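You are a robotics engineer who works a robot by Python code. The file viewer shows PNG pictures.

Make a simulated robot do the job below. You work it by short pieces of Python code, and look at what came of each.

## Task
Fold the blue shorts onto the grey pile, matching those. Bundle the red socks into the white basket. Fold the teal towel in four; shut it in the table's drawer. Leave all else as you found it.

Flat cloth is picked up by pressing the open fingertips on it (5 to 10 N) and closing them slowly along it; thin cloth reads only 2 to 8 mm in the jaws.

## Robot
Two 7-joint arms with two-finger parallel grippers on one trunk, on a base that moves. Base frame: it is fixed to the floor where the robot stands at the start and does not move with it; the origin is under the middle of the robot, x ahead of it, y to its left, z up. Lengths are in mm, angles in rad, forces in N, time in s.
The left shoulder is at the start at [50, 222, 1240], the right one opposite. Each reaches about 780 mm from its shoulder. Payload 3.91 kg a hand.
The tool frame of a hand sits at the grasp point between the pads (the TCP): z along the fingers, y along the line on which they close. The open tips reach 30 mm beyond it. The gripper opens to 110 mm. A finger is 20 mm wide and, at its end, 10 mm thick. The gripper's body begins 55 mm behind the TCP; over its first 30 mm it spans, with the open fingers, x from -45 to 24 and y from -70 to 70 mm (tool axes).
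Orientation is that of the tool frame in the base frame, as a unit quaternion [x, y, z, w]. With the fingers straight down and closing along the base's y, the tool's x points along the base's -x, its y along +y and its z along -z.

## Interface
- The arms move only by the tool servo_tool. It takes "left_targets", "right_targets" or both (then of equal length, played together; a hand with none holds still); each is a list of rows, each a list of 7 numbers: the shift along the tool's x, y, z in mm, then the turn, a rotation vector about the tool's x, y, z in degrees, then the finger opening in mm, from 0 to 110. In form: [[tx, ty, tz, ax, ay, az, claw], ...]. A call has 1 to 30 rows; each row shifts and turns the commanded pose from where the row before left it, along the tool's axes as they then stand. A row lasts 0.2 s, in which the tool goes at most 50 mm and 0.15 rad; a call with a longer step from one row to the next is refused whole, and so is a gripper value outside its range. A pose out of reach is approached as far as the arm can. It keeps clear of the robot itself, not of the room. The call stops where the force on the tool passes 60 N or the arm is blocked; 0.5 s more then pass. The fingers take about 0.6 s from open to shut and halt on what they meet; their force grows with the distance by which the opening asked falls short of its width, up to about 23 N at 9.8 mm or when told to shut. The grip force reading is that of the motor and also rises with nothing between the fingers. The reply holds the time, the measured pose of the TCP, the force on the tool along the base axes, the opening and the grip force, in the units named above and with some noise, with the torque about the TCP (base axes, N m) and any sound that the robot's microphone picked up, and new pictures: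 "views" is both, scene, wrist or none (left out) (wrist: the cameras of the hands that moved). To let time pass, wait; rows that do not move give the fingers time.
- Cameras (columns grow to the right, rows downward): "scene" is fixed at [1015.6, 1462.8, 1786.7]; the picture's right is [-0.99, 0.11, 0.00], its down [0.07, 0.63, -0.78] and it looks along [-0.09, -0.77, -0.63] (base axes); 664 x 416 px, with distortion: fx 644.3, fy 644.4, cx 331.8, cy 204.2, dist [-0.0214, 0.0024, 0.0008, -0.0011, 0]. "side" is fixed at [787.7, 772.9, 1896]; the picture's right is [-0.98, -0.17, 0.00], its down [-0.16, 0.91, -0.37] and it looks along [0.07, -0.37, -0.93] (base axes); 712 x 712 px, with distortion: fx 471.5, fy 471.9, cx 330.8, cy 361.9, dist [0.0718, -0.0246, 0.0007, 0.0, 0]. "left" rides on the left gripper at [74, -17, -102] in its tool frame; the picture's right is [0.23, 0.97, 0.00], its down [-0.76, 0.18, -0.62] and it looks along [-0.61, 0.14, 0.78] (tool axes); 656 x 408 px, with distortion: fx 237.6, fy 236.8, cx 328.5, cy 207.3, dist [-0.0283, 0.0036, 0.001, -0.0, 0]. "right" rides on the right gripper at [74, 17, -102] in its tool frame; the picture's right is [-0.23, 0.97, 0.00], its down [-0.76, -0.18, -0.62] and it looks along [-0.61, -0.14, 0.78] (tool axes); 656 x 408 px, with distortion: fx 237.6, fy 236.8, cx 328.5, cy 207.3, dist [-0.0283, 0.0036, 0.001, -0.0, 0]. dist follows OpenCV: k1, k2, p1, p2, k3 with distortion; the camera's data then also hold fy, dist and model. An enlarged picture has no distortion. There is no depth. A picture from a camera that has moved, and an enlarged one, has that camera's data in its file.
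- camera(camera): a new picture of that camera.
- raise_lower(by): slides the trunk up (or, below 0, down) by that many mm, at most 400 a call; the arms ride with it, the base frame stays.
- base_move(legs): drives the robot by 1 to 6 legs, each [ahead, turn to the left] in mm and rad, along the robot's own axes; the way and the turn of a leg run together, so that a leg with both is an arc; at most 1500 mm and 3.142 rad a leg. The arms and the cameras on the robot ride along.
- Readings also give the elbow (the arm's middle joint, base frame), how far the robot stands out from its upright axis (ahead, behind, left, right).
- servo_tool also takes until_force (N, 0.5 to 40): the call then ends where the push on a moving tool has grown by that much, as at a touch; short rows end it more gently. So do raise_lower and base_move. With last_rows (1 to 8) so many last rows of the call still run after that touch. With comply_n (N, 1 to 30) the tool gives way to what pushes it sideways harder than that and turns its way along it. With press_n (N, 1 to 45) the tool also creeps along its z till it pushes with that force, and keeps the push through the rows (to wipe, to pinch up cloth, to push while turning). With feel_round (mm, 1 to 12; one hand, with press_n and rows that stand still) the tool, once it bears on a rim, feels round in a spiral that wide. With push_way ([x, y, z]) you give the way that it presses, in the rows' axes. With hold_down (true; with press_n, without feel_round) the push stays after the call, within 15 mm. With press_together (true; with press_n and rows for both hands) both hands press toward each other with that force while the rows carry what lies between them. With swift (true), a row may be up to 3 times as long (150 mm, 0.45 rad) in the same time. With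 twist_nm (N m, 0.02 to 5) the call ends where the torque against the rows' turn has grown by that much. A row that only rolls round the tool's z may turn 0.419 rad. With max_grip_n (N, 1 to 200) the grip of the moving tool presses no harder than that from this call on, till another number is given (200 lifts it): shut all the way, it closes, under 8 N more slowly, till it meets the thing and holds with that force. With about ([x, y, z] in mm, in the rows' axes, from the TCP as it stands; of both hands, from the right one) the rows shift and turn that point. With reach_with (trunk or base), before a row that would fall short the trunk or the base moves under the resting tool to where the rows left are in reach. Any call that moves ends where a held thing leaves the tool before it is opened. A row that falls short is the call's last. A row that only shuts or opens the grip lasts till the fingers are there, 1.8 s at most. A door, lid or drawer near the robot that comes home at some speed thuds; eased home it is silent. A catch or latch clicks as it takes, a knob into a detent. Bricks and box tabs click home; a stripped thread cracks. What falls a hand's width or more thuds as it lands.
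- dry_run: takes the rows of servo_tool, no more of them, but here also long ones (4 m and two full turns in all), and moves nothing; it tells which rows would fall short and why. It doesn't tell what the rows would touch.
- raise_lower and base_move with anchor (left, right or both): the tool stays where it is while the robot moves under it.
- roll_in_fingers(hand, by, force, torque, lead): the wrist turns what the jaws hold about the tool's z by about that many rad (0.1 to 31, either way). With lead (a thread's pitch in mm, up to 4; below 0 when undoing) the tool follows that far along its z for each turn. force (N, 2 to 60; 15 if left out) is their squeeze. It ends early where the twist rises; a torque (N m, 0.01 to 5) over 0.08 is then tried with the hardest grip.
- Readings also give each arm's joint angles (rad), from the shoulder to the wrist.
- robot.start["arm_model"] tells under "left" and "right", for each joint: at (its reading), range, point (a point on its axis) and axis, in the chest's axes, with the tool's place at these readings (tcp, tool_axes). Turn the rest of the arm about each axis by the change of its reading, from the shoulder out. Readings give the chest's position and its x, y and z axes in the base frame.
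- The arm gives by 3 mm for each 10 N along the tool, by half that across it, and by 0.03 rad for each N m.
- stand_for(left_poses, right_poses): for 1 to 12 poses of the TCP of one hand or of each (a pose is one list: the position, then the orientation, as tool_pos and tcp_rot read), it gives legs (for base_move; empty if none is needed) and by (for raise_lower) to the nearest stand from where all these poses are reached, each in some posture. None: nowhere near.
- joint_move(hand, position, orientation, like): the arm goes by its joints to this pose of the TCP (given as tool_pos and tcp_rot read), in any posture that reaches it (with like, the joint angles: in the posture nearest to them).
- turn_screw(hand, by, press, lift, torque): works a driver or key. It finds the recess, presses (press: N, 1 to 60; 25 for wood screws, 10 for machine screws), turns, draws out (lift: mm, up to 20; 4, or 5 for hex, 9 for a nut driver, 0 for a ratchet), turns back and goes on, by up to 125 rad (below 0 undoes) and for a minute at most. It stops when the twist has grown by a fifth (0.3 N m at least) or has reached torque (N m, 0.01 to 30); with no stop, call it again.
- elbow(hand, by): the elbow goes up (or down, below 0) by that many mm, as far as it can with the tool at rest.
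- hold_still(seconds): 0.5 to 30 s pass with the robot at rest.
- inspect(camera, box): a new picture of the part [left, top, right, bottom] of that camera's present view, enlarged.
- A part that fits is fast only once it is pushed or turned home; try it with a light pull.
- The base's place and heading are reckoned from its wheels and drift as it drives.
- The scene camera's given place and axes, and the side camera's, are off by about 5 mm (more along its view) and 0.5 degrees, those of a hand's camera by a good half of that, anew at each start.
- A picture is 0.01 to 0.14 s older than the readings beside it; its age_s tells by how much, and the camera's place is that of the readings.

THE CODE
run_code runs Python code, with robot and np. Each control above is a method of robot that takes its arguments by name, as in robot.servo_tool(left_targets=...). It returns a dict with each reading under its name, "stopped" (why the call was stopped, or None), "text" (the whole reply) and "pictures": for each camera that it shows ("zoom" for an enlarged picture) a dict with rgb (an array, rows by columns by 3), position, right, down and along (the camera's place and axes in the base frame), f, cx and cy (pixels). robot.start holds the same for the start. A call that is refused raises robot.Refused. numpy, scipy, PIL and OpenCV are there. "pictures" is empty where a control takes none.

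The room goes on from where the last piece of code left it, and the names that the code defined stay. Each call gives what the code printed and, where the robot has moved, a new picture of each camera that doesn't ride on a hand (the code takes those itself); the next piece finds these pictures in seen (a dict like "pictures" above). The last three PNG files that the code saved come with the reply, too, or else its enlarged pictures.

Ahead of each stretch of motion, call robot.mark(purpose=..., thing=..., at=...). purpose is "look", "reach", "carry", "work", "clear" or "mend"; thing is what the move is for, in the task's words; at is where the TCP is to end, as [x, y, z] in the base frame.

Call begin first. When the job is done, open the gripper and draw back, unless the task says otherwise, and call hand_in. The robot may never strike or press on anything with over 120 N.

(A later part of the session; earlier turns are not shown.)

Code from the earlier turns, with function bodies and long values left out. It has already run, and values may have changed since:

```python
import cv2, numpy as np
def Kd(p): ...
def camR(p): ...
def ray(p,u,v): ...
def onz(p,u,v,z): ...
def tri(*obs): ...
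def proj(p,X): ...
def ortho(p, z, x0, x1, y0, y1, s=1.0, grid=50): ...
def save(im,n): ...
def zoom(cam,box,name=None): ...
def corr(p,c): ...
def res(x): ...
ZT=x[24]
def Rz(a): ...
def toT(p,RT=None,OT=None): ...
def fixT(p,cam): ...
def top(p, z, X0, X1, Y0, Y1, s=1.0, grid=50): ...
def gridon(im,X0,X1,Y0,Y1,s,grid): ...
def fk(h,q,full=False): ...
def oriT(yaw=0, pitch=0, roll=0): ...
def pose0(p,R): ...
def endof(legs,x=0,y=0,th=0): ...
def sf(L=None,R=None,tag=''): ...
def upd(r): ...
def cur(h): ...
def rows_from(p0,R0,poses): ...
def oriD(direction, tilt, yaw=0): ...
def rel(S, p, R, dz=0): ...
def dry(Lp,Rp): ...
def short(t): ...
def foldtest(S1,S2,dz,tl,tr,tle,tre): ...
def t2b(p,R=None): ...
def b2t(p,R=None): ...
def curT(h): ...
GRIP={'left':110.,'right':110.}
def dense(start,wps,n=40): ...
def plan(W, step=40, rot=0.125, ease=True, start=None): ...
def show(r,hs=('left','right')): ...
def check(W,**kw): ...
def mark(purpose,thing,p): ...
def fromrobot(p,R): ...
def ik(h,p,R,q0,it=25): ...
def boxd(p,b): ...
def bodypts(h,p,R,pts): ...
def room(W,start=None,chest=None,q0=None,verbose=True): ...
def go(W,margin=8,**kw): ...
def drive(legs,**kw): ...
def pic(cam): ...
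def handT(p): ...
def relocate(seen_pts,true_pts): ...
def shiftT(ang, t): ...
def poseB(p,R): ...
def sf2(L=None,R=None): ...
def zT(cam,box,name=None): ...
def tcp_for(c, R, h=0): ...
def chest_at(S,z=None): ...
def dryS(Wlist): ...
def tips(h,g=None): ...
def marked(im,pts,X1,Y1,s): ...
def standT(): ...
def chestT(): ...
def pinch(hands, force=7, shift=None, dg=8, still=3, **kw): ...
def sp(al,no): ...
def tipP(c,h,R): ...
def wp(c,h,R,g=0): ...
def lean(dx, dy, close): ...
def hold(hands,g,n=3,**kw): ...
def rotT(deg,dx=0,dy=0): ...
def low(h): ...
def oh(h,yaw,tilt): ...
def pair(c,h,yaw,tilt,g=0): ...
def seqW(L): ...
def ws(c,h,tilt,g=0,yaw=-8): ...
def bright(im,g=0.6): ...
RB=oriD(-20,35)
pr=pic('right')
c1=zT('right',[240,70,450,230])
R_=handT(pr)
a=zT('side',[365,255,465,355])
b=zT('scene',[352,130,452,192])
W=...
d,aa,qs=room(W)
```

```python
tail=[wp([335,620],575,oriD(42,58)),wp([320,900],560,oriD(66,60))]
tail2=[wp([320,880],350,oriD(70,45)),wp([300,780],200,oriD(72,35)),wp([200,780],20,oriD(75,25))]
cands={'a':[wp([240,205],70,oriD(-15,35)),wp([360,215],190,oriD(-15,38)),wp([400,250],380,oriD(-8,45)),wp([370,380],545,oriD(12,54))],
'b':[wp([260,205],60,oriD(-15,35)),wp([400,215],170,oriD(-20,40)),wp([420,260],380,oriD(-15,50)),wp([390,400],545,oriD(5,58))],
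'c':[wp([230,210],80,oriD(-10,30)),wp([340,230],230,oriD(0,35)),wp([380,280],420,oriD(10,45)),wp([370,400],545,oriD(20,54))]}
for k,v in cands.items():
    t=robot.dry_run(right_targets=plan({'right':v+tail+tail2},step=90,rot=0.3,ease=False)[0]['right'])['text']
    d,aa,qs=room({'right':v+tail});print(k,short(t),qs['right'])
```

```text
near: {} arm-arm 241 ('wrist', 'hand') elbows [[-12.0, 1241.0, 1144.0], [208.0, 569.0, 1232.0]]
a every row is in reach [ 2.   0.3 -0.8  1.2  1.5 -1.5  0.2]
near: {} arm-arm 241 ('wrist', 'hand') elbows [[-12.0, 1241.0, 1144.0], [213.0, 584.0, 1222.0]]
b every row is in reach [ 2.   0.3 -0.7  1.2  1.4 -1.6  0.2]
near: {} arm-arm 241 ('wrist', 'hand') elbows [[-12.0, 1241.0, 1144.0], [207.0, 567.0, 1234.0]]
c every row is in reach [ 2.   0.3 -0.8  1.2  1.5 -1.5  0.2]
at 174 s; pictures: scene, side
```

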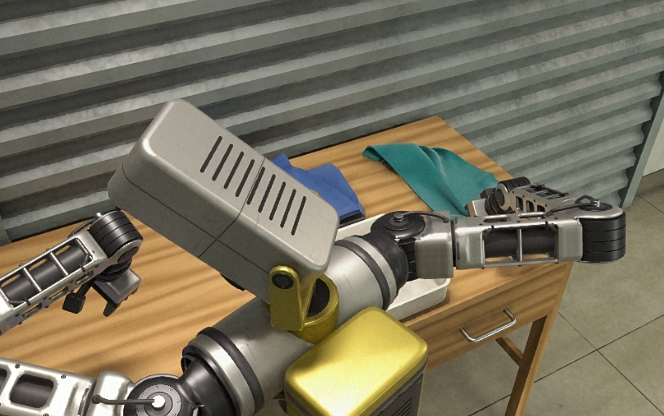

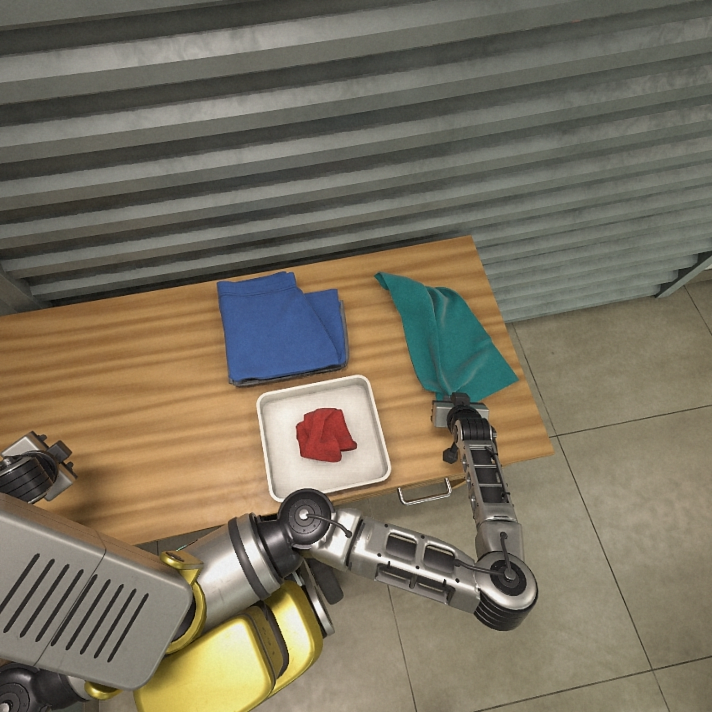

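```python
W={'right':[wp([230,208],80,oriD(-10,32)),wp([335,225],230,oriD(-3,38)),wp([375,260],420,oriD(3,50)),wp([365,320],560,oriD(12,60))]}
mark('carry','teal towel',tipP([320,900],560,oriD(66,60)))
r=go(W,step=40)
pr=pic('right');a=zT('side',[300,150,560,410]);b=zT('scene',[300,0,560,240]);save(pr['rgb'],'o1');save(bright(a['rgb'],.8),'o2');save(bright(b['rgb'],.8),'o3')
```

```text
near: {} arm-arm 410 ('wrist', 'upper') elbows [[-12.0, 1241.0, 1144.0], [126.0, 360.0, 1200.0]]
  > right joints allow a turn about the tool's z of: [3.142, -2.793]
  > stops so far: 1
right T [ 340.6  317.7 1376. ] z-ax [ 84.  18. -50.] y-ax [-21.  98.  -0.] open 4.0 grip 16.3 F [-0.7  0.5 -0.2] elbow [ 131.3  365.4 1200. ] q [2.2, 1.02, -0.47, 1.0, 0.87, -2.01, -0.29]
t 177.8 stand [-163.4  771.    16.1] chest z 1088.7 out [440.0, 290.0, 470.0, 630.0]
at 178 s; pictures: scene, side, o1.png, o2.png, o3.png
```

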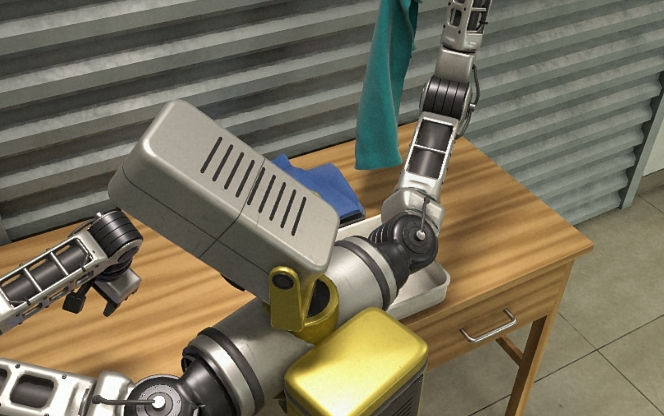

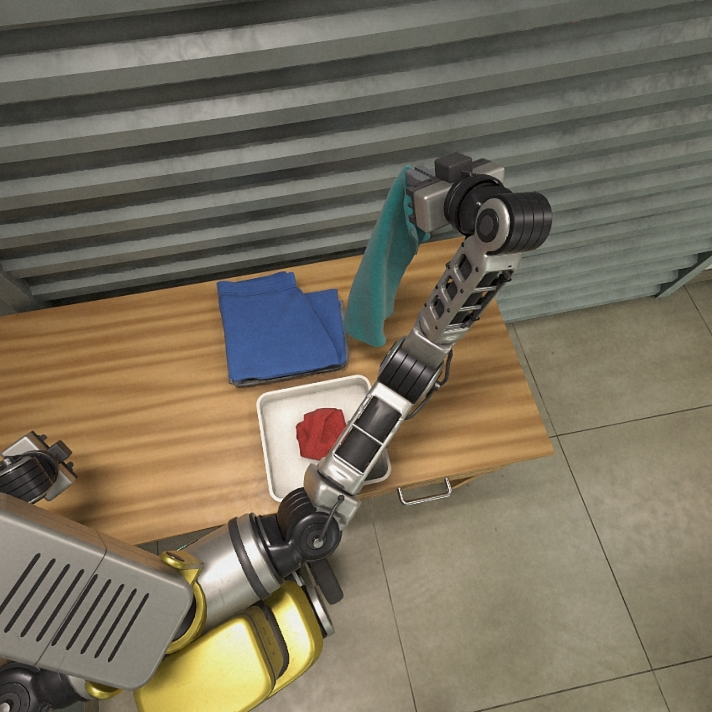

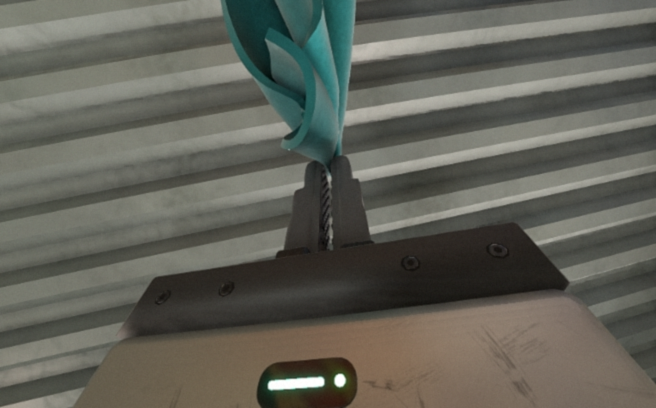

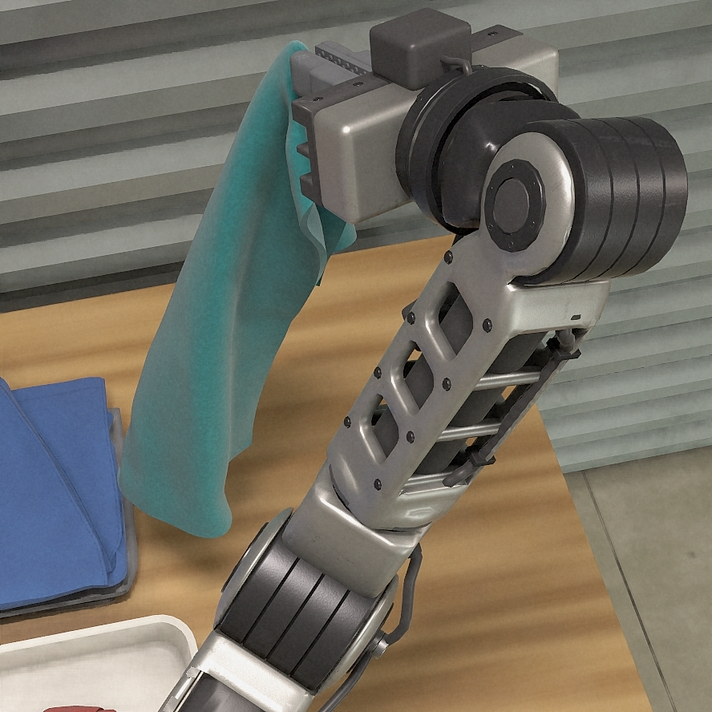

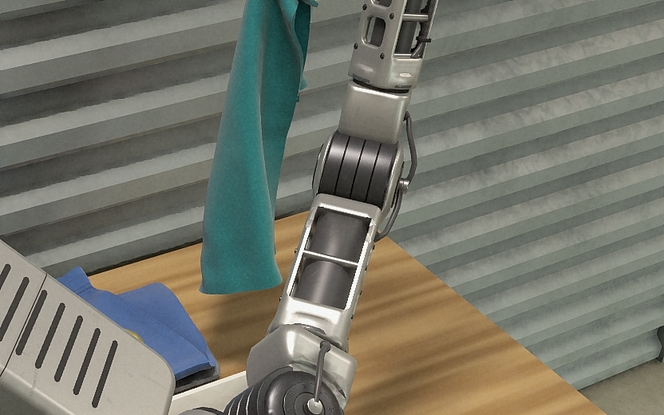

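```python
print(tri((a,120,490),(b,199,292)),tri((a,228,532),(b,281,284)),np.mean(tips('right'),0))
c1=zT('right',[200,0,460,180]);save(bright(c1['rgb'][::-1,::-1]),'o1');pl=pic('left');save(pl['rgb'],'o2')
b2=zT('scene',[330,90,430,180]);save(bright(b2['rgb']),'o3')
```

```text
(array([348.3, 426.1, 929.5]), [3.4, 3.4]) (array([276.6, 352.8, 964.9]), [0.7, 0.7]) [ 365.9  323.1 1360.9]
at 180 s; pictures: o1.png, o2.png, o3.png
```

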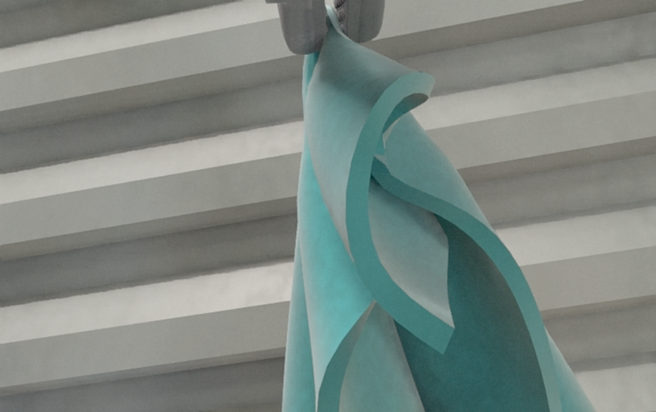

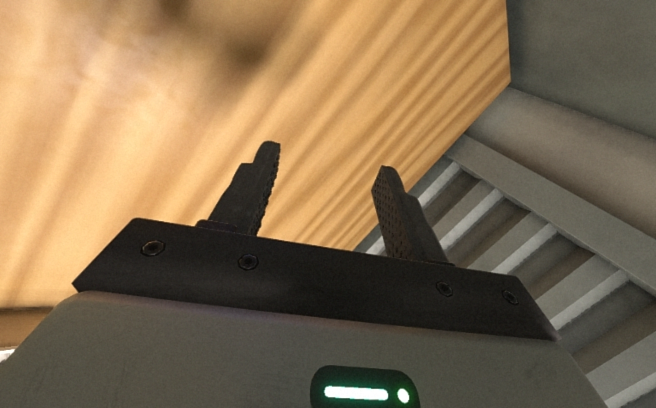

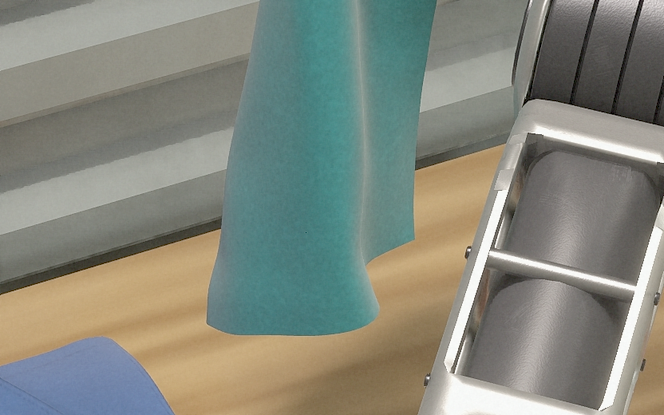

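```python
RLw=oriD(-50,40)
W={'right':[wp([345,600],535,oriD(38,58)),wp([325,905],500,oriD(64,58))],
   'left':[([185,1090,1005],lean(24,-8,-65),60),([190,1165,985],RLw,60)]}
print(check(W))
mark('carry','teal towel',W['right'][-1][0])
r=go(W,step=36)
pl,pr=pic('left'),pic('right');a=zT('side',[0,200,300,500]);b=zT('scene',[0,0,330,330]);save(np.vstack([pl['rgb'],pr['rgb']]),'o1');save(bright(a['rgb'],.8),'o2');save(bright(b['rgb'],.8),'o3')
```

```text
(16, 'every row is in reach')
near: {('left', 'left wall'): (33, 'elbow')} arm-arm 394 ('palm', 'hand') elbows [[-171.0, 1297.0, 1087.0], [229.0, 569.0, 1185.0]]
  > left joints allow a turn about the tool's z of: [2.269, -3.665]
  > right joints allow a turn about the tool's z of: [2.618, -3.142]
  > stops so far: 1
right T [ 313.8  882.1 1317.2] z-ax [ 37.  76. -53.] y-ax [-90.  44.  -0.] open 4.0 grip 16.3 F [-1.1  2.  -1.7] elbow [ 222.2  550.6 1199. ] q [1.92, 0.38, -0.87, 1.4, 1.5, -1.46, 0.29]
left T [ 189.9 1165.1  985.6] z-ax [ 41. -49. -77.] y-ax [77. 64.  0.] open 59.8 grip 0.0 F [ 1.  -2.4 -1.2] elbow [-171.8 1296.6 1086. ] q [1.48, 1.34, -1.33, 1.82, 2.04, -1.18, -0.73]
t 186.3 stand [-163.5  771.    16.1] chest z 1089.1 out [520.0, 290.0, 570.0, 390.0]
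at 186 s; pictures: scene, side, o1.png, o2.png, o3.png
```

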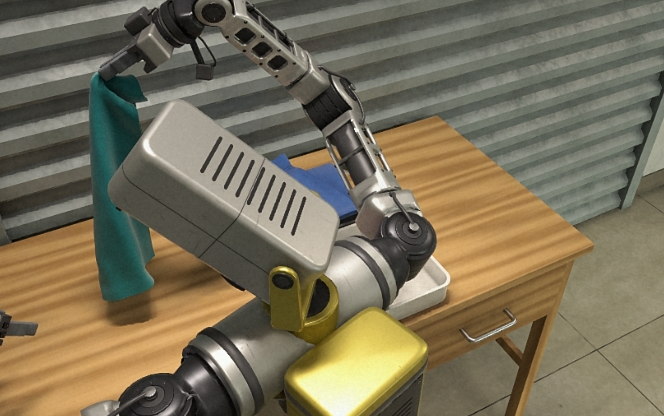

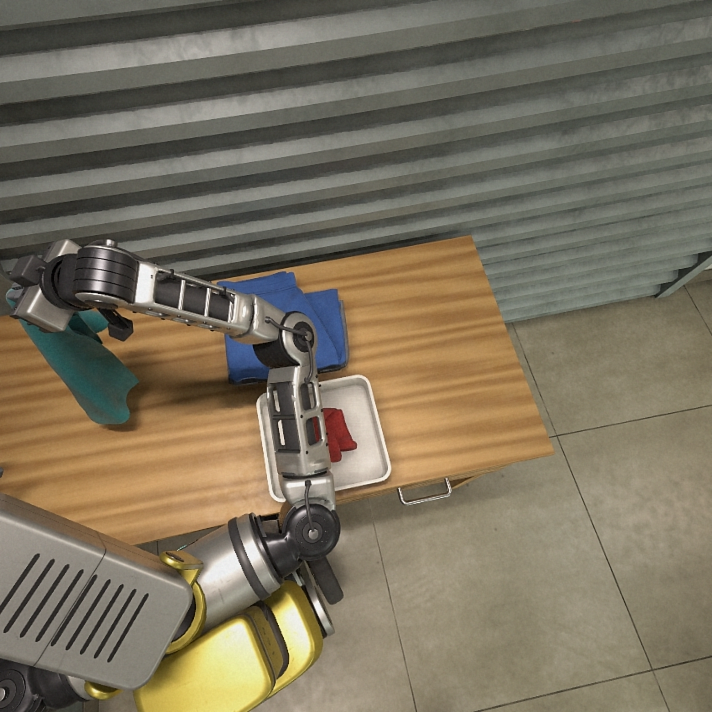

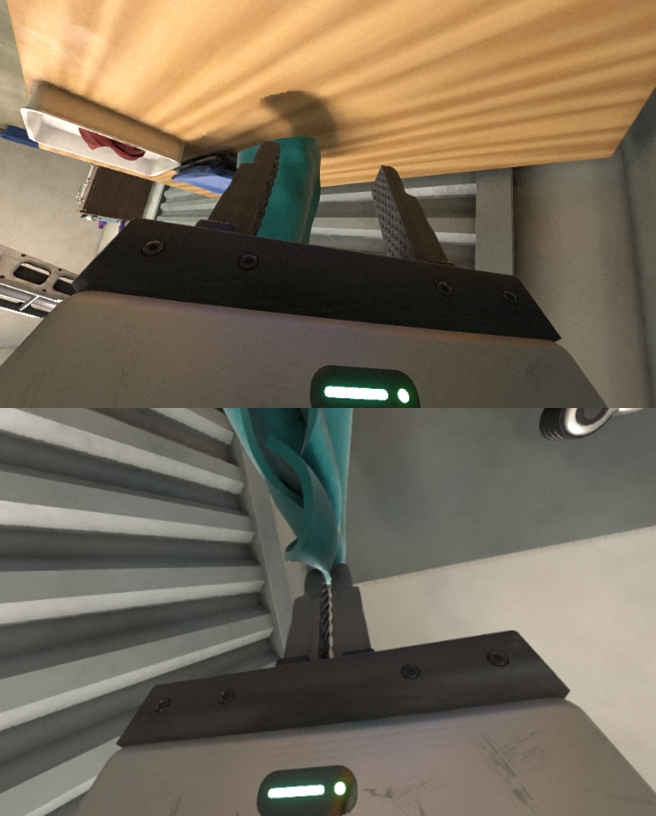

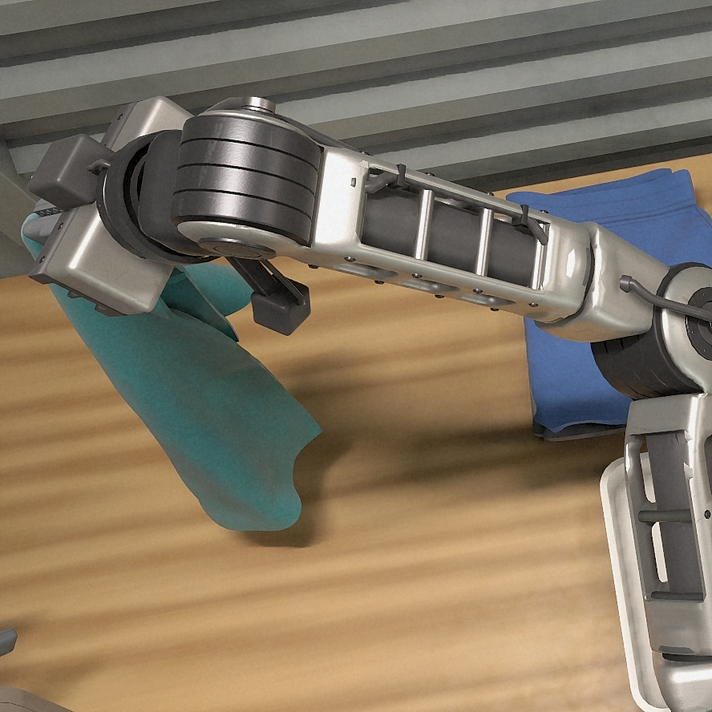

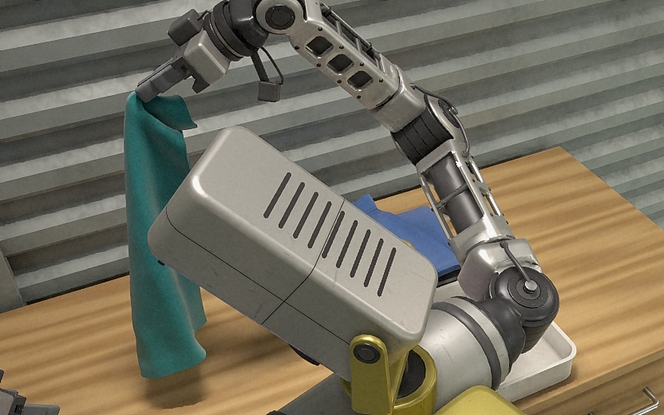

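```python
a=zT('side',[50,335,170,445]);b=zT('scene',[70,200,200,315]);c=zT('left',[200,100,360,250])
save(bright(a['rgb'],.7),'o1');save(bright(b['rgb'],.7),'o2');save(bright(c['rgb'],.7),'o3')
```

```text
at 188 s; pictures: o1.png, o2.png, o3.png
```

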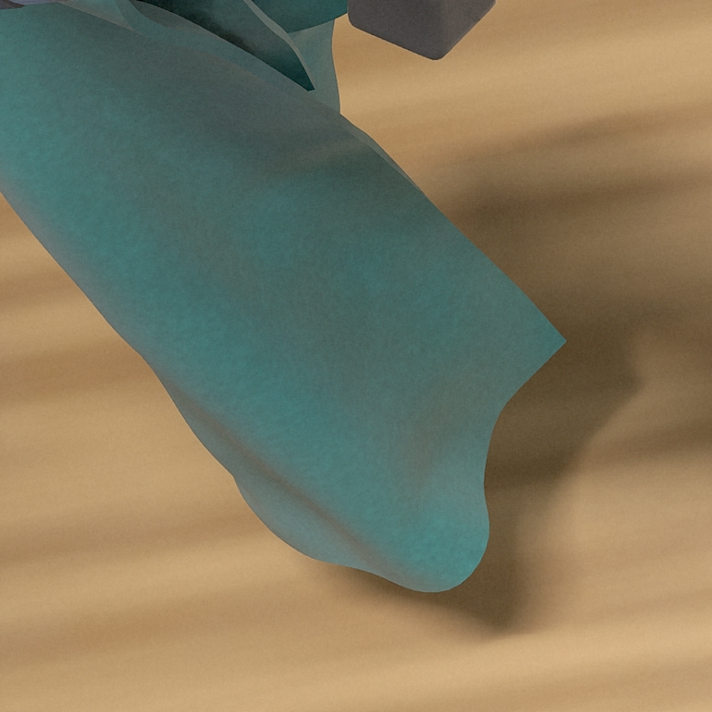

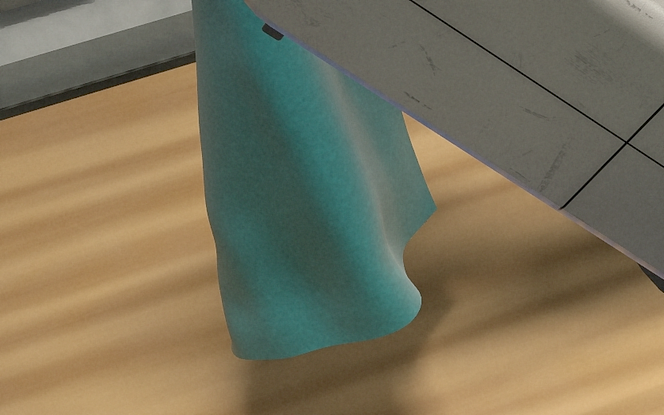

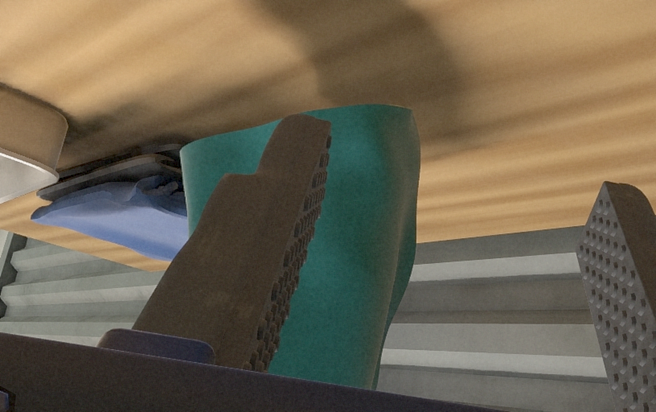

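```python
def match(p1,uv,p2,poly):
    poly=np.array(poly,float);t=np.linspace(0,len(poly)-1,200);pp=np.c_[np.interp(t,range(len(poly)),poly[:,0]),np.interp(t,range(len(poly)),poly[:,1])]
    res_=[tri((p1,*uv),(p2,*q)) for q in pp];i=int(np.argmin([e[0] for x,e in res_]));return res_[i][0].round(0),res_[i][1][0],pp[i].round()
print('C',tri((a,566,341),(b,436,207)))
for uv in((520,295),(470,240),(420,188)): print('long edge',match(a,uv,b,[(436,207),(415,155),(402,112),(385,60)]))
for uv in((530,378),(500,410),(485,470),(488,540),(440,592)): print('bottom',match(a,uv,b,[(436,207),(410,235),(403,262),(420,295),(405,330),(330,347),(290,358),(235,357)]))
```

```text
C (array([316.2, 881. , 885.6]), [1.0, 1.0])
long edge (array([323., 885., 917.]), 0.0, array([417., 161.]))
long edge (array([330., 887., 957.]), 0.0, array([398., 100.]))
long edge (array([338., 890., 983.]), 3.4, array([385.,  60.]))
bottom (array([299., 890., 897.]), 0.0, array([427., 217.]))
bottom (array([288., 900., 901.]), 0.0, array([414., 231.]))
bottom (array([270., 910., 891.]), 0.0, array([408., 271.]))
bottom (array([252., 919., 869.]), 0.8, array([406., 327.]))
bottom (array([216., 914., 928.]), 0.0, array([417., 290.]))
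at 188 s; pictures: none, as the robot has not moved
```

```python
t0_=np.mean(tips('right'),0)[:2]
RLp=oriD(-45,68)
W={'right':[wp(t0_+[2,0],505,oriD(68,56,50)),wp(t0_+[4,0],510,oriD(73,54,100)),wp(t0_+[5,0],510,oriD(78,52,145))],
   'left':[([200,1130,975],oriD(-48,48),60),([212,1095,960],oriD(-46,58),56),([225,1060,945],RLp,52)]}
print(check(W))
mark('work','teal towel',W['right'][-1][0])
r=go(W,rot=0.135)
a=zT('side',[30,300,200,450]);b=zT('scene',[50,170,230,330]);pl=pic('left');c=zT('left',[180,40,480,250])
save(bright(a['rgb'],.7),'o1');save(bright(b['rgb'],.7),'o2');save(bright(c['rgb'],.7),'o3')
```

```text
(23, 'every row is in reach')
near: {('left', 'left wall'): (33, 'elbow')} arm-arm 385 ('hand', 'hand') elbows [[-164.0, 1294.0, 1053.0], [216.0, 581.0, 1217.0]]
  > left joints allow a turn about the tool's z of: [2.269, -4.363]
  > right joints allow a turn about the tool's z of: [5.585, -0.349]
  > stops so far: 1
right T [ 324.8  881.7 1330.4] z-ax [ 16.  77. -61.] y-ax [ 73. -51. -45.] open 4.0 grip 15.6 F [-0.7  2.5 -1.4] elbow [ 216.3  581.4 1215. ] q [1.97, 0.27, -0.8, 1.07, 1.65, -1.61, -2.62]
left T [ 224.8 1060.2  944.6] z-ax [ 66. -65. -38.] y-ax [71. 71. -0.] open 53.6 grip 0.0 F [-1.1 -0.6 -1.5] elbow [-163.9 1294.9 1055. ] q [1.19, 1.29, -1.39, 2.04, 2.21, -0.4, -0.9]
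t 195.3 stand [-163.5  771.1   16.1] chest z 1089.7 out [540.0, 290.0, 570.0, 360.0]
at 195 s; pictures: scene, side, o1.png, o2.png, o3.png
```

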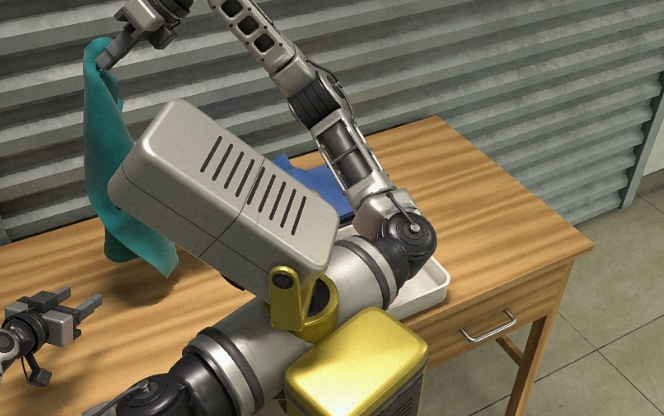

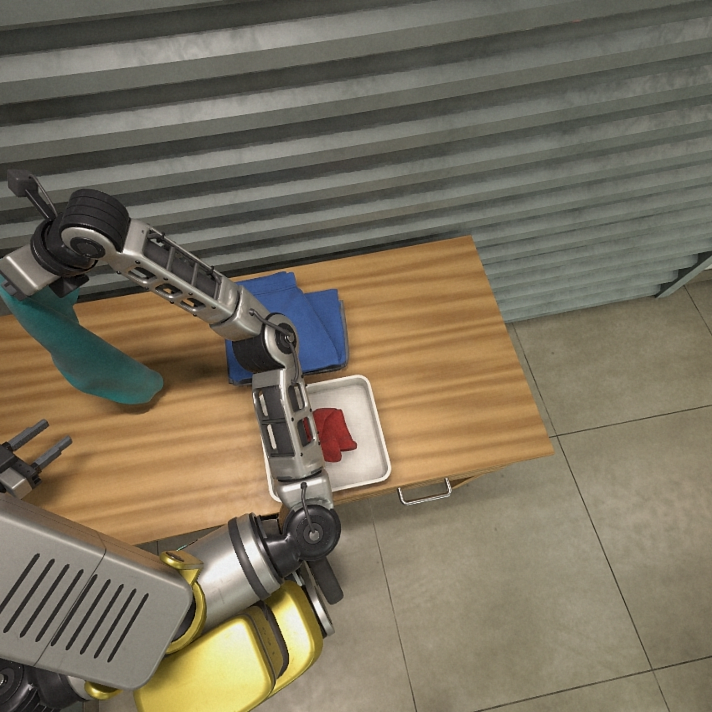

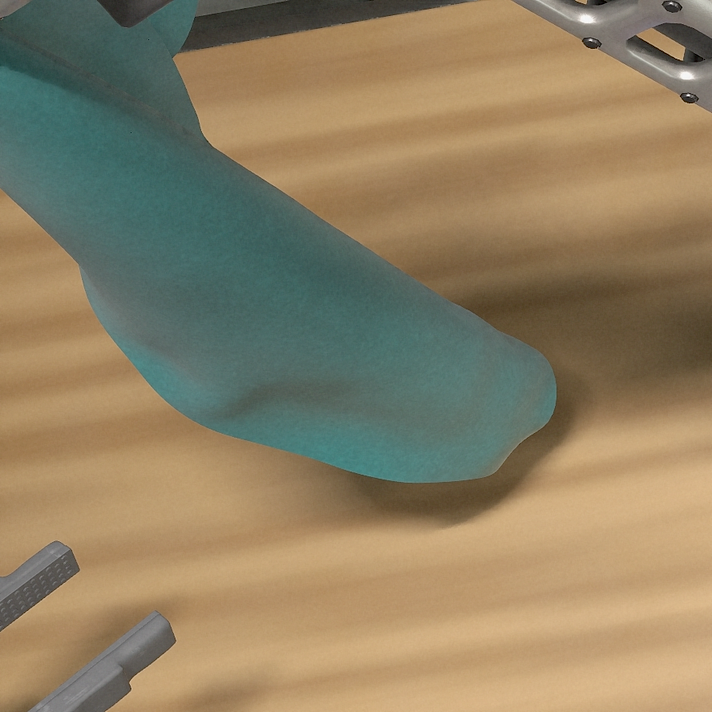

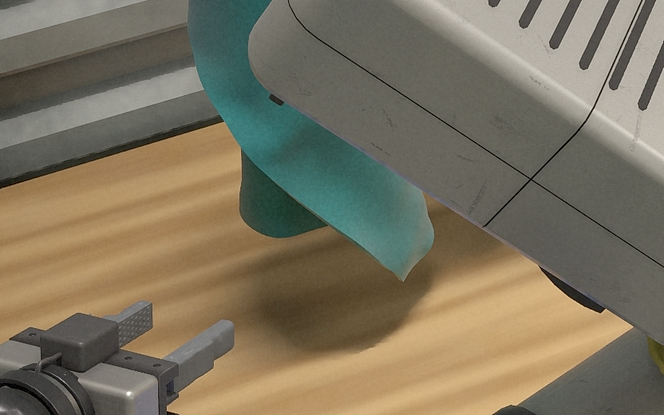

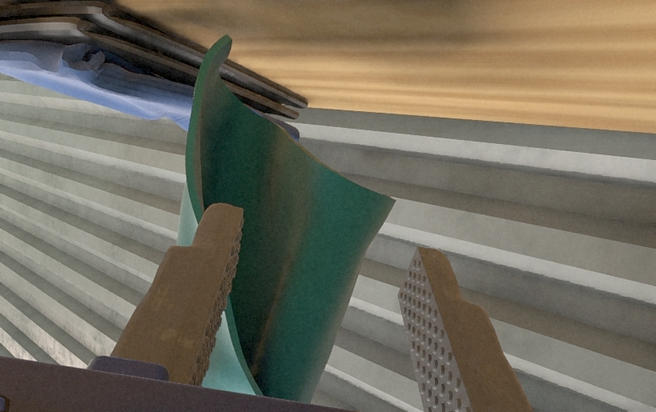

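```python
print('D',tri((c,228,38),(b,404,281),(a,497,473)))
far=[(243,150),(240,190),(240,213),(248,228),(275,238),(300,234),(327,226)]
print('C',match(c,(395,198),b,far))
for uv in((385,228),(365,260),(345,315)): print('long edge',match(c,uv,b,[(243,100),(243,150),(240,190),(240,213)]))
for uv in((370,190),(340,175),(310,152),(280,128)): print('bottom',match(c,uv,b,far[2:]+[(360,215)]))
c2=zT('left',[290,95,390,190]);save(bright(c2['rgb'][::-1,::-1],.6),'o1');b2=zT('scene',[90,225,160,275]);save(bright(b2['rgb'],.6),'o2')
```

```text
D (array([300.6, 888.5, 840.3]), [3.6, 3.3, 4.0])
C (array([371., 983., 905.]), 0.0, array([240., 208.]))
long edge (array([378., 977., 924.]), 0.0, array([241., 182.]))
long edge (array([371., 973., 946.]), 0.0, array([242., 164.]))
long edge (array([381., 961., 988.]), 0.0, array([243., 109.]))
bottom (array([345., 982., 905.]), 0.0, array([249., 229.]))
bottom (array([333., 968., 900.]), 0.0, array([273., 237.]))
bottom (array([337., 939., 890.]), 0.1, array([313., 230.]))
bottom (array([348., 900., 878.]), 1.7, array([360., 215.]))
at 198 s; pictures: o1.png, o2.png
```

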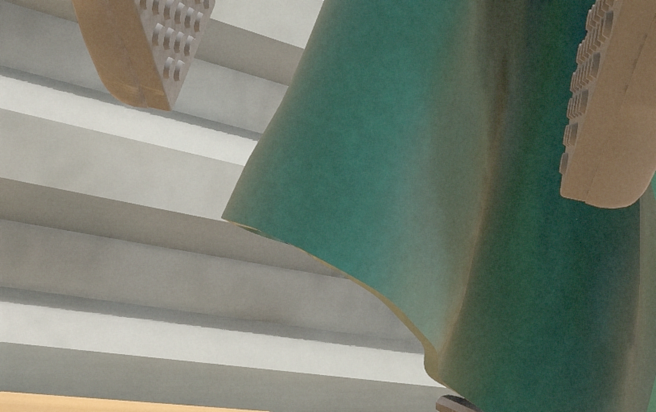

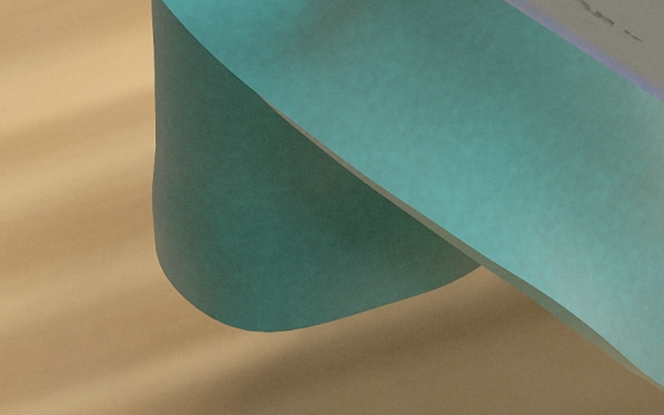

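```python
RLg=oriD(-80,64);G_=np.array([358,950,917.]);zg=RLg[:,2];hd_=np.array([zg[0],zg[1],0]);hd_/=np.linalg.norm(hd_)
def atTip(t,R,g): return (np.array(t,float)-30*R[:,2],R,g)
W={'left':[atTip(G_-hd_*85+[0,0,8],RLg,80)]}
mark('reach','teal towel',G_-30*zg)
r=go(W,step=30)
pl=pic('left');c3=zT('left',[200,40,460,250]);save(bright(c3['rgb'],.7),'o1');b=zT('scene',[50,170,230,330]);save(bright(b['rgb'],.7),'o2')
```

```text
near: {('left', 'left wall'): (40, 'elbow')} arm-arm 417 ('palm', 'hand') elbows [[21.0, 1214.0, 1031.0], [217.0, 582.0, 1215.0]]
  > left joints allow a turn about the tool's z of: [1.571, -4.538]
  > stops so far: 1
left T [ 338.9 1060.6  938.3] z-ax [ 16. -88. -44.] y-ax [98. 17.  0.] open 80.0 grip 0.1 F [-3.6  0.3  2. ] elbow [  21.1 1212.5 1027.1] q [1.3, 0.59, -1.25, 0.92, 2.4, -1.4, -1.49]
t 199.3 stand [-163.5  771.2   16.1] chest z 1089.7 out [630.0, 290.0, 440.0, 360.0]
at 199 s; pictures: scene, side, o1.png, o2.png
```

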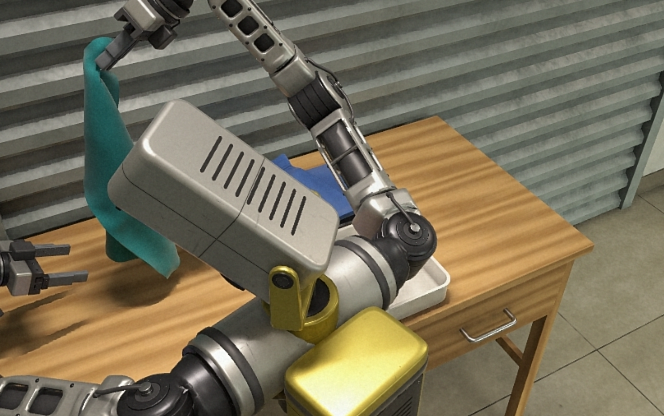

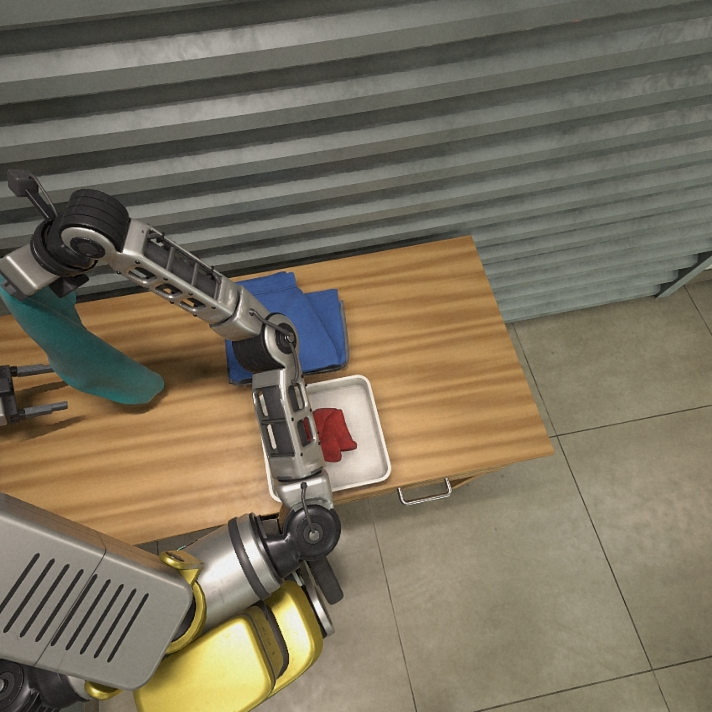

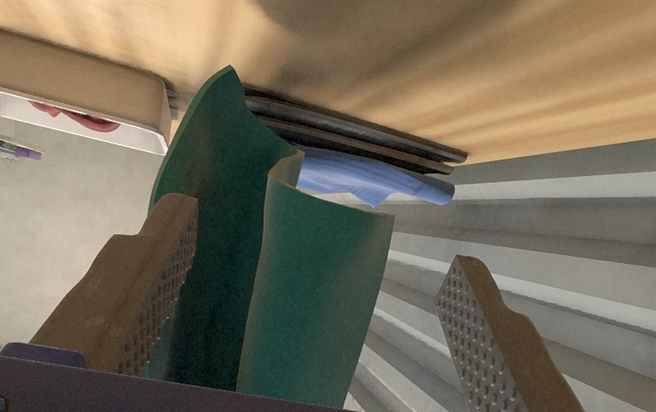

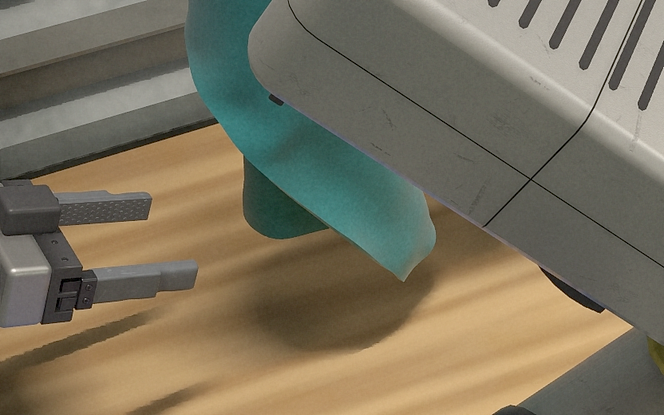

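```python
Cp,e=tri((c,395,198),(c3,393,215));print('C',Cp,e);print('D',tri((c,228,38),(c3,231,66)))
for uv in((350,207),(310,195),(280,183),(270,172),(290,155)): print(uv,onz(c3,*uv,Cp[2]-3), match(c3,uv,c,[(395,198),(370,190),(340,175),(310,152),(280,128),(240,100)]))
for uv in((385,260),(372,310),(355,370)): print('edge',match(c3,uv,c,[(395,198),(385,228),(365,260),(345,315),(325,380)]))
```

```text
C [390.2 971.3 903.6] [0.6, 0.6]
D (array([308. , 884.6, 837.5]), [0.7, 0.7])
(350, 207) [384.3 921.1 900.6] (array([367., 976., 904.]), 0.0, array([381., 194.]))
(310, 195) [355.1 940.8 900.6] (array([348., 973., 903.]), 0.0, array([361., 185.]))
(280, 183) [333.9 969.9 900.6] (array([334., 968., 901.]), 0.0, array([341., 176.]))
(270, 172) [ 323.7 1006.3  900.6] (array([330., 958., 896.]), 0.0, array([325., 163.]))
(290, 155) [ 320.8 1059.4  900.6] (array([348., 903., 879.]), 0.0, array([284., 131.]))
edge (array([393., 967., 925.]), 0.0, array([384., 229.]))
edge (array([398., 954., 953.]), 0.0, array([363., 265.]))
edge (array([399., 949., 990.]), 0.1, array([346., 311.]))
at 199 s; pictures: none, as the robot has not moved
```

```python
G_=np.array([364,946,920.])
mark('reach','teal towel',G_-30*zg)
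r=go({'left':[atTip(G_-hd_*40+[0,0,3],RLg,88),atTip(G_,RLg,88)]},step=20,quiet=True)
rows=[[0,0,0,0,0,0,float(g)] for g in(74,60,46,32,18,0,0,0)]
r=upd(robot.servo_tool(left_targets=rows));GRIP['left']=0.;show(r)
c3=zT('left',[200,40,460,250]);save(bright(c3['rgb'],.7),'o1');b=zT('scene',[50,170,230,330]);save(bright(b['rgb'],.7),'o2');save(bright(zT('right',[200,0,460,200])['rgb'],.7),'o3')
```

```text
near: {} arm-arm 367 ('palm', 'hand') elbows [[45.0, 1186.0, 1021.0], [217.0, 581.0, 1215.0]]
  > left_mean force: [-0.08, 2.34, -0.07]
  > right_mean force: [3.31, 1.32, -0.11]
  > left joints allow a turn about the tool's z of: [1.745, -4.538]
  > stops so far: 1
left T [359.5 972.  933.3] z-ax [ 16. -88. -44.] y-ax [98. 17.  0.] open 8.4 grip 17.9 F [-2.3  0.7  0. ] elbow [  44.9 1187.  1025. ] q [1.31, 0.48, -1.32, 1.02, 2.39, -1.2, -1.4]
right T [ 324.9  881.8 1330.4] z-ax [ 16.  77. -61.] y-ax [ 73. -51. -45.] open 4.0 grip 16.2 F [-0.1  3.6 -0.3] elbow [ 217.3  581.1 1215. ] q [1.96, 0.27, -0.8, 1.07, 1.65, -1.61, -2.62]
t 208.6 stand [-163.4  771.1   16.1] chest z 1090.0 out [620.0, 290.0, 410.0, 360.0]
at 209 s; pictures: scene, side, o1.png, o2.png, o3.png
```

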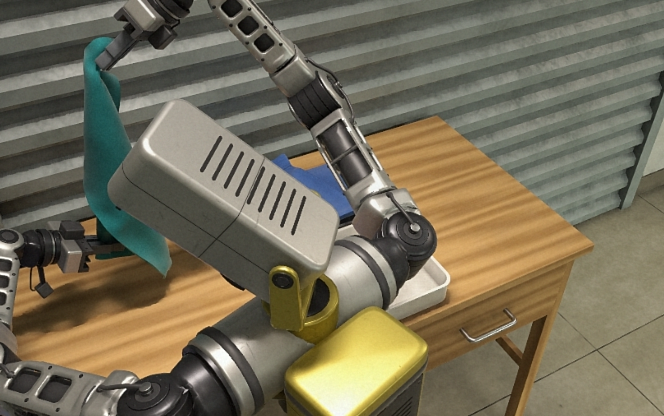

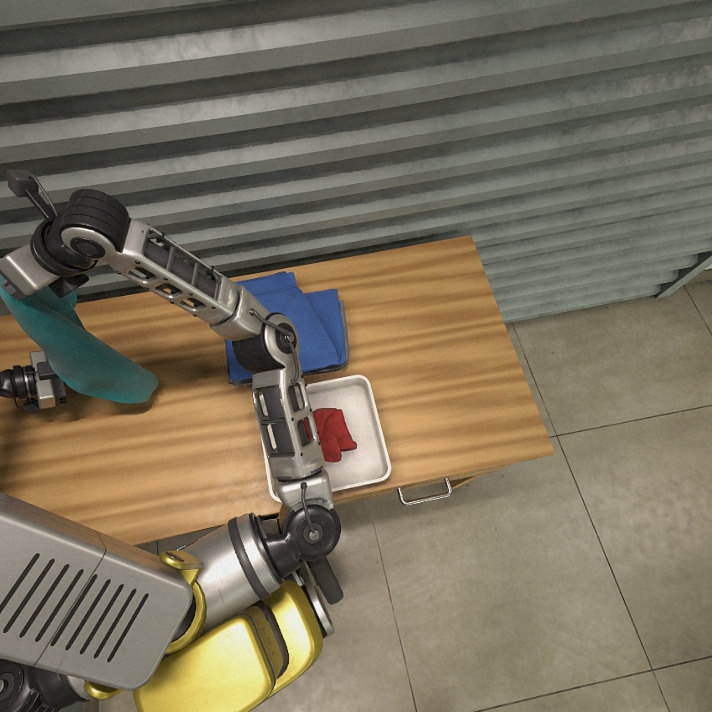

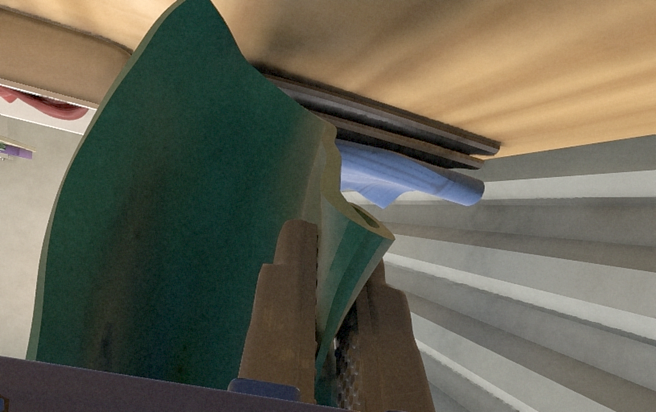

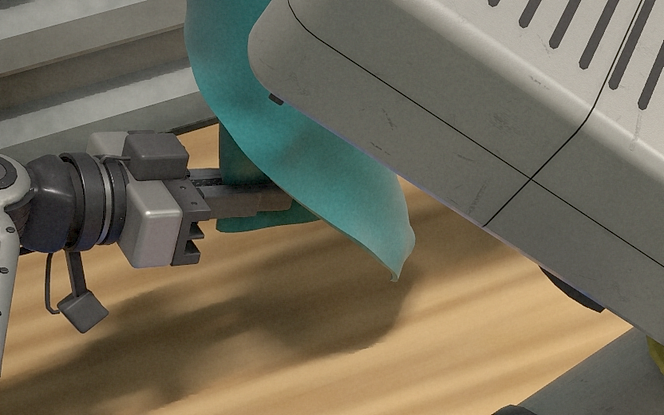

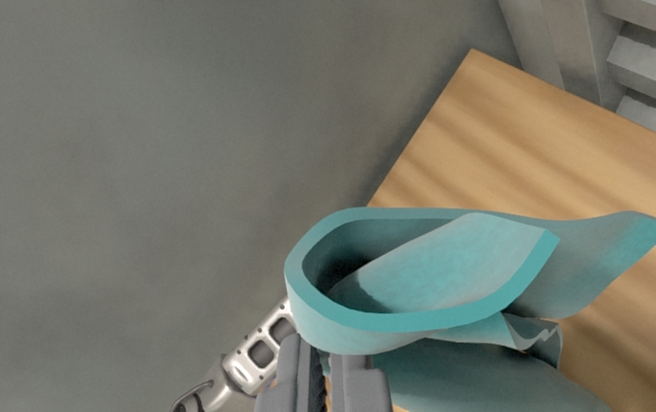

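```python
tb,tc=np.mean(tips('right'),0),np.mean(tips('left'),0);print(tb,tc,np.linalg.norm(tb-tc))
def spread(ang,d,mid):
    v=np.array([0,np.sin(np.radians(ang)),-np.cos(np.radians(ang))])*d/2;return np.array(mid)-v,np.array(mid)+v
W={'left':[],'right':[]}
for ang,d,mid,Rl,Rr in((32,380,[360,945,1122],oriD(-74,50),lean(16,42,228)),(62,376,[385,960,1120],lean(22,-26,-82),lean(24,30,234)),(90,374,[405,968,1105],lean(34,-4,-90),lean(32,18,240))):
    b_,c_=spread(ang,d,mid);W['right'].append(atTip(b_,Rr,0));W['left'].append(atTip(c_,Rl,0))
print(check(W));d,aa,qs=room(W);print(qs)
```

```text
[ 329.8  905.  1312. ] [364.3 945.4 920.1] 395.46894092761147
(12, 'every row is in reach')
near: {} arm-arm 295 ('palm', 'cam') elbows [[13.0, 1206.0, 1189.0], [227.0, 479.0, 1130.0]]
{'left': array([ 2. ,  0.6, -1.6,  1. ,  1.7, -1.3, -1.4]), 'right': array([ 1.7,  0.7, -1.1,  1.7,  1.3, -1.7, -3. ])}
at 209 s; pictures: scene, side
```

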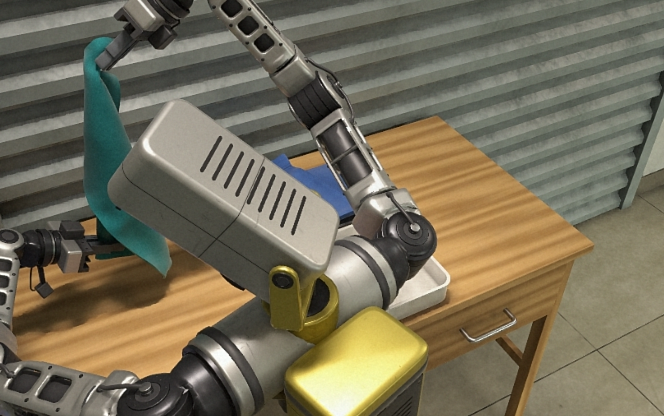

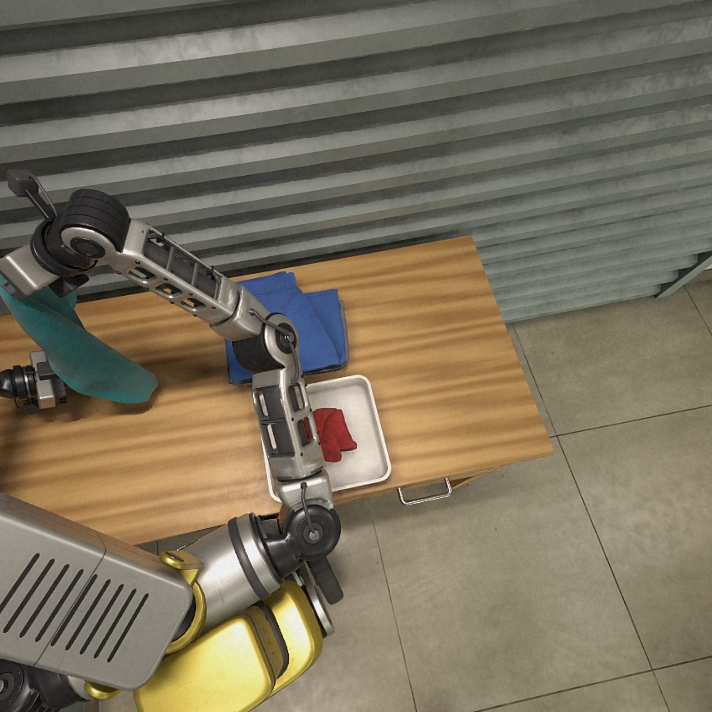

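```python
print(standT())
for h in ('left','right'):
    p,R=curT(h); print(h,np.round(p,1),np.round(R[:,2],2),np.round(R[:,1],2),np.round(tips(h),1),GRIP[h])
for h in W:
    for p,R,g in W[h]: print(h,np.round(p,1),np.round(R[:,2],2),np.round(R[:,1],2),g)
```

```text
(np.float64(-163.42099784505697), np.float64(771.0883486811485), np.float64(16.09717509434117))
left [359.5 972.  933.3] [ 0.2 -0.9 -0.4] [1.  0.2 0. ] [[355.2 943.8 920.1]
 [373.3 947.  920.2]] 0.0
right [ 324.9  881.8 1330.4] [ 0.2  0.8 -0.6] [ 0.7 -0.5 -0.5] [[ 324.7  908.5 1315.2]
 [ 334.9  901.4 1308.9]] 0.0
left [ 353.7 1067.8  980.2] [ 0.2 -0.7 -0.6] [1.  0.3 0. ] 0
left [ 374.1 1138.8 1056.6] [ 0.4 -0.4 -0.8] [0.9 0.2 0.3] 0
left [ 388.2 1157.  1129.8] [ 0.6 -0.1 -0.8] [0.8 0.  0.6] 0
right [ 352.5  824.5 1304.4] [ 0.2  0.7 -0.7] [ 0.8 -0.6 -0.2] 0
right [ 373.4  779.4 1231.8] [ 0.4  0.5 -0.8] [ 0.8 -0.6  0. ] 0
right [ 389.4  772.2 1129. ] [ 0.5  0.3 -0.8] [ 0.8 -0.6  0.3] 0
at 209 s; pictures: none, as the robot has not moved
```

```python
mark('work','teal towel',[389,772,1129])
r=go(W)
save(pic('side')['rgb'],'side.png') if False else None
```

```text
near: {} arm-arm 295 ('palm', 'cam') elbows [[13.0, 1206.0, 1189.0], [227.0, 479.0, 1130.0]]
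  > left joints allow a turn about the tool's z of: [1.571, -4.363]
  > right joints allow a turn about the tool's z of: [6.109, 0.0]
  > stops so far: 1
left T [ 388.1 1156.9 1129.7] z-ax [ 56.  -7. -82.] y-ax [83.  2. 56.] open 6.5 grip 13.1 F [ 0.2 -2.5 -2.7] elbow [  12.8 1207.  1188. ] q [1.96, 0.58, -1.59, 1.04, 1.71, -1.31, -1.36]
right T [ 388.8  772.2 1129.5] z-ax [ 52.  30. -80.] y-ax [ 78. -55.  30.] open 4.0 grip 15.8 F [0.8 3.3 2. ] elbow [ 226.3  479.  1130. ] q [1.7, 0.65, -1.09, 1.68, 1.28, -1.66, -2.95]
t 211.6 stand [-163.4  771.2   16.1] chest z 1089.1 out [670.0, 290.0, 430.0, 460.0]
at 212 s; pictures: scene, side
```

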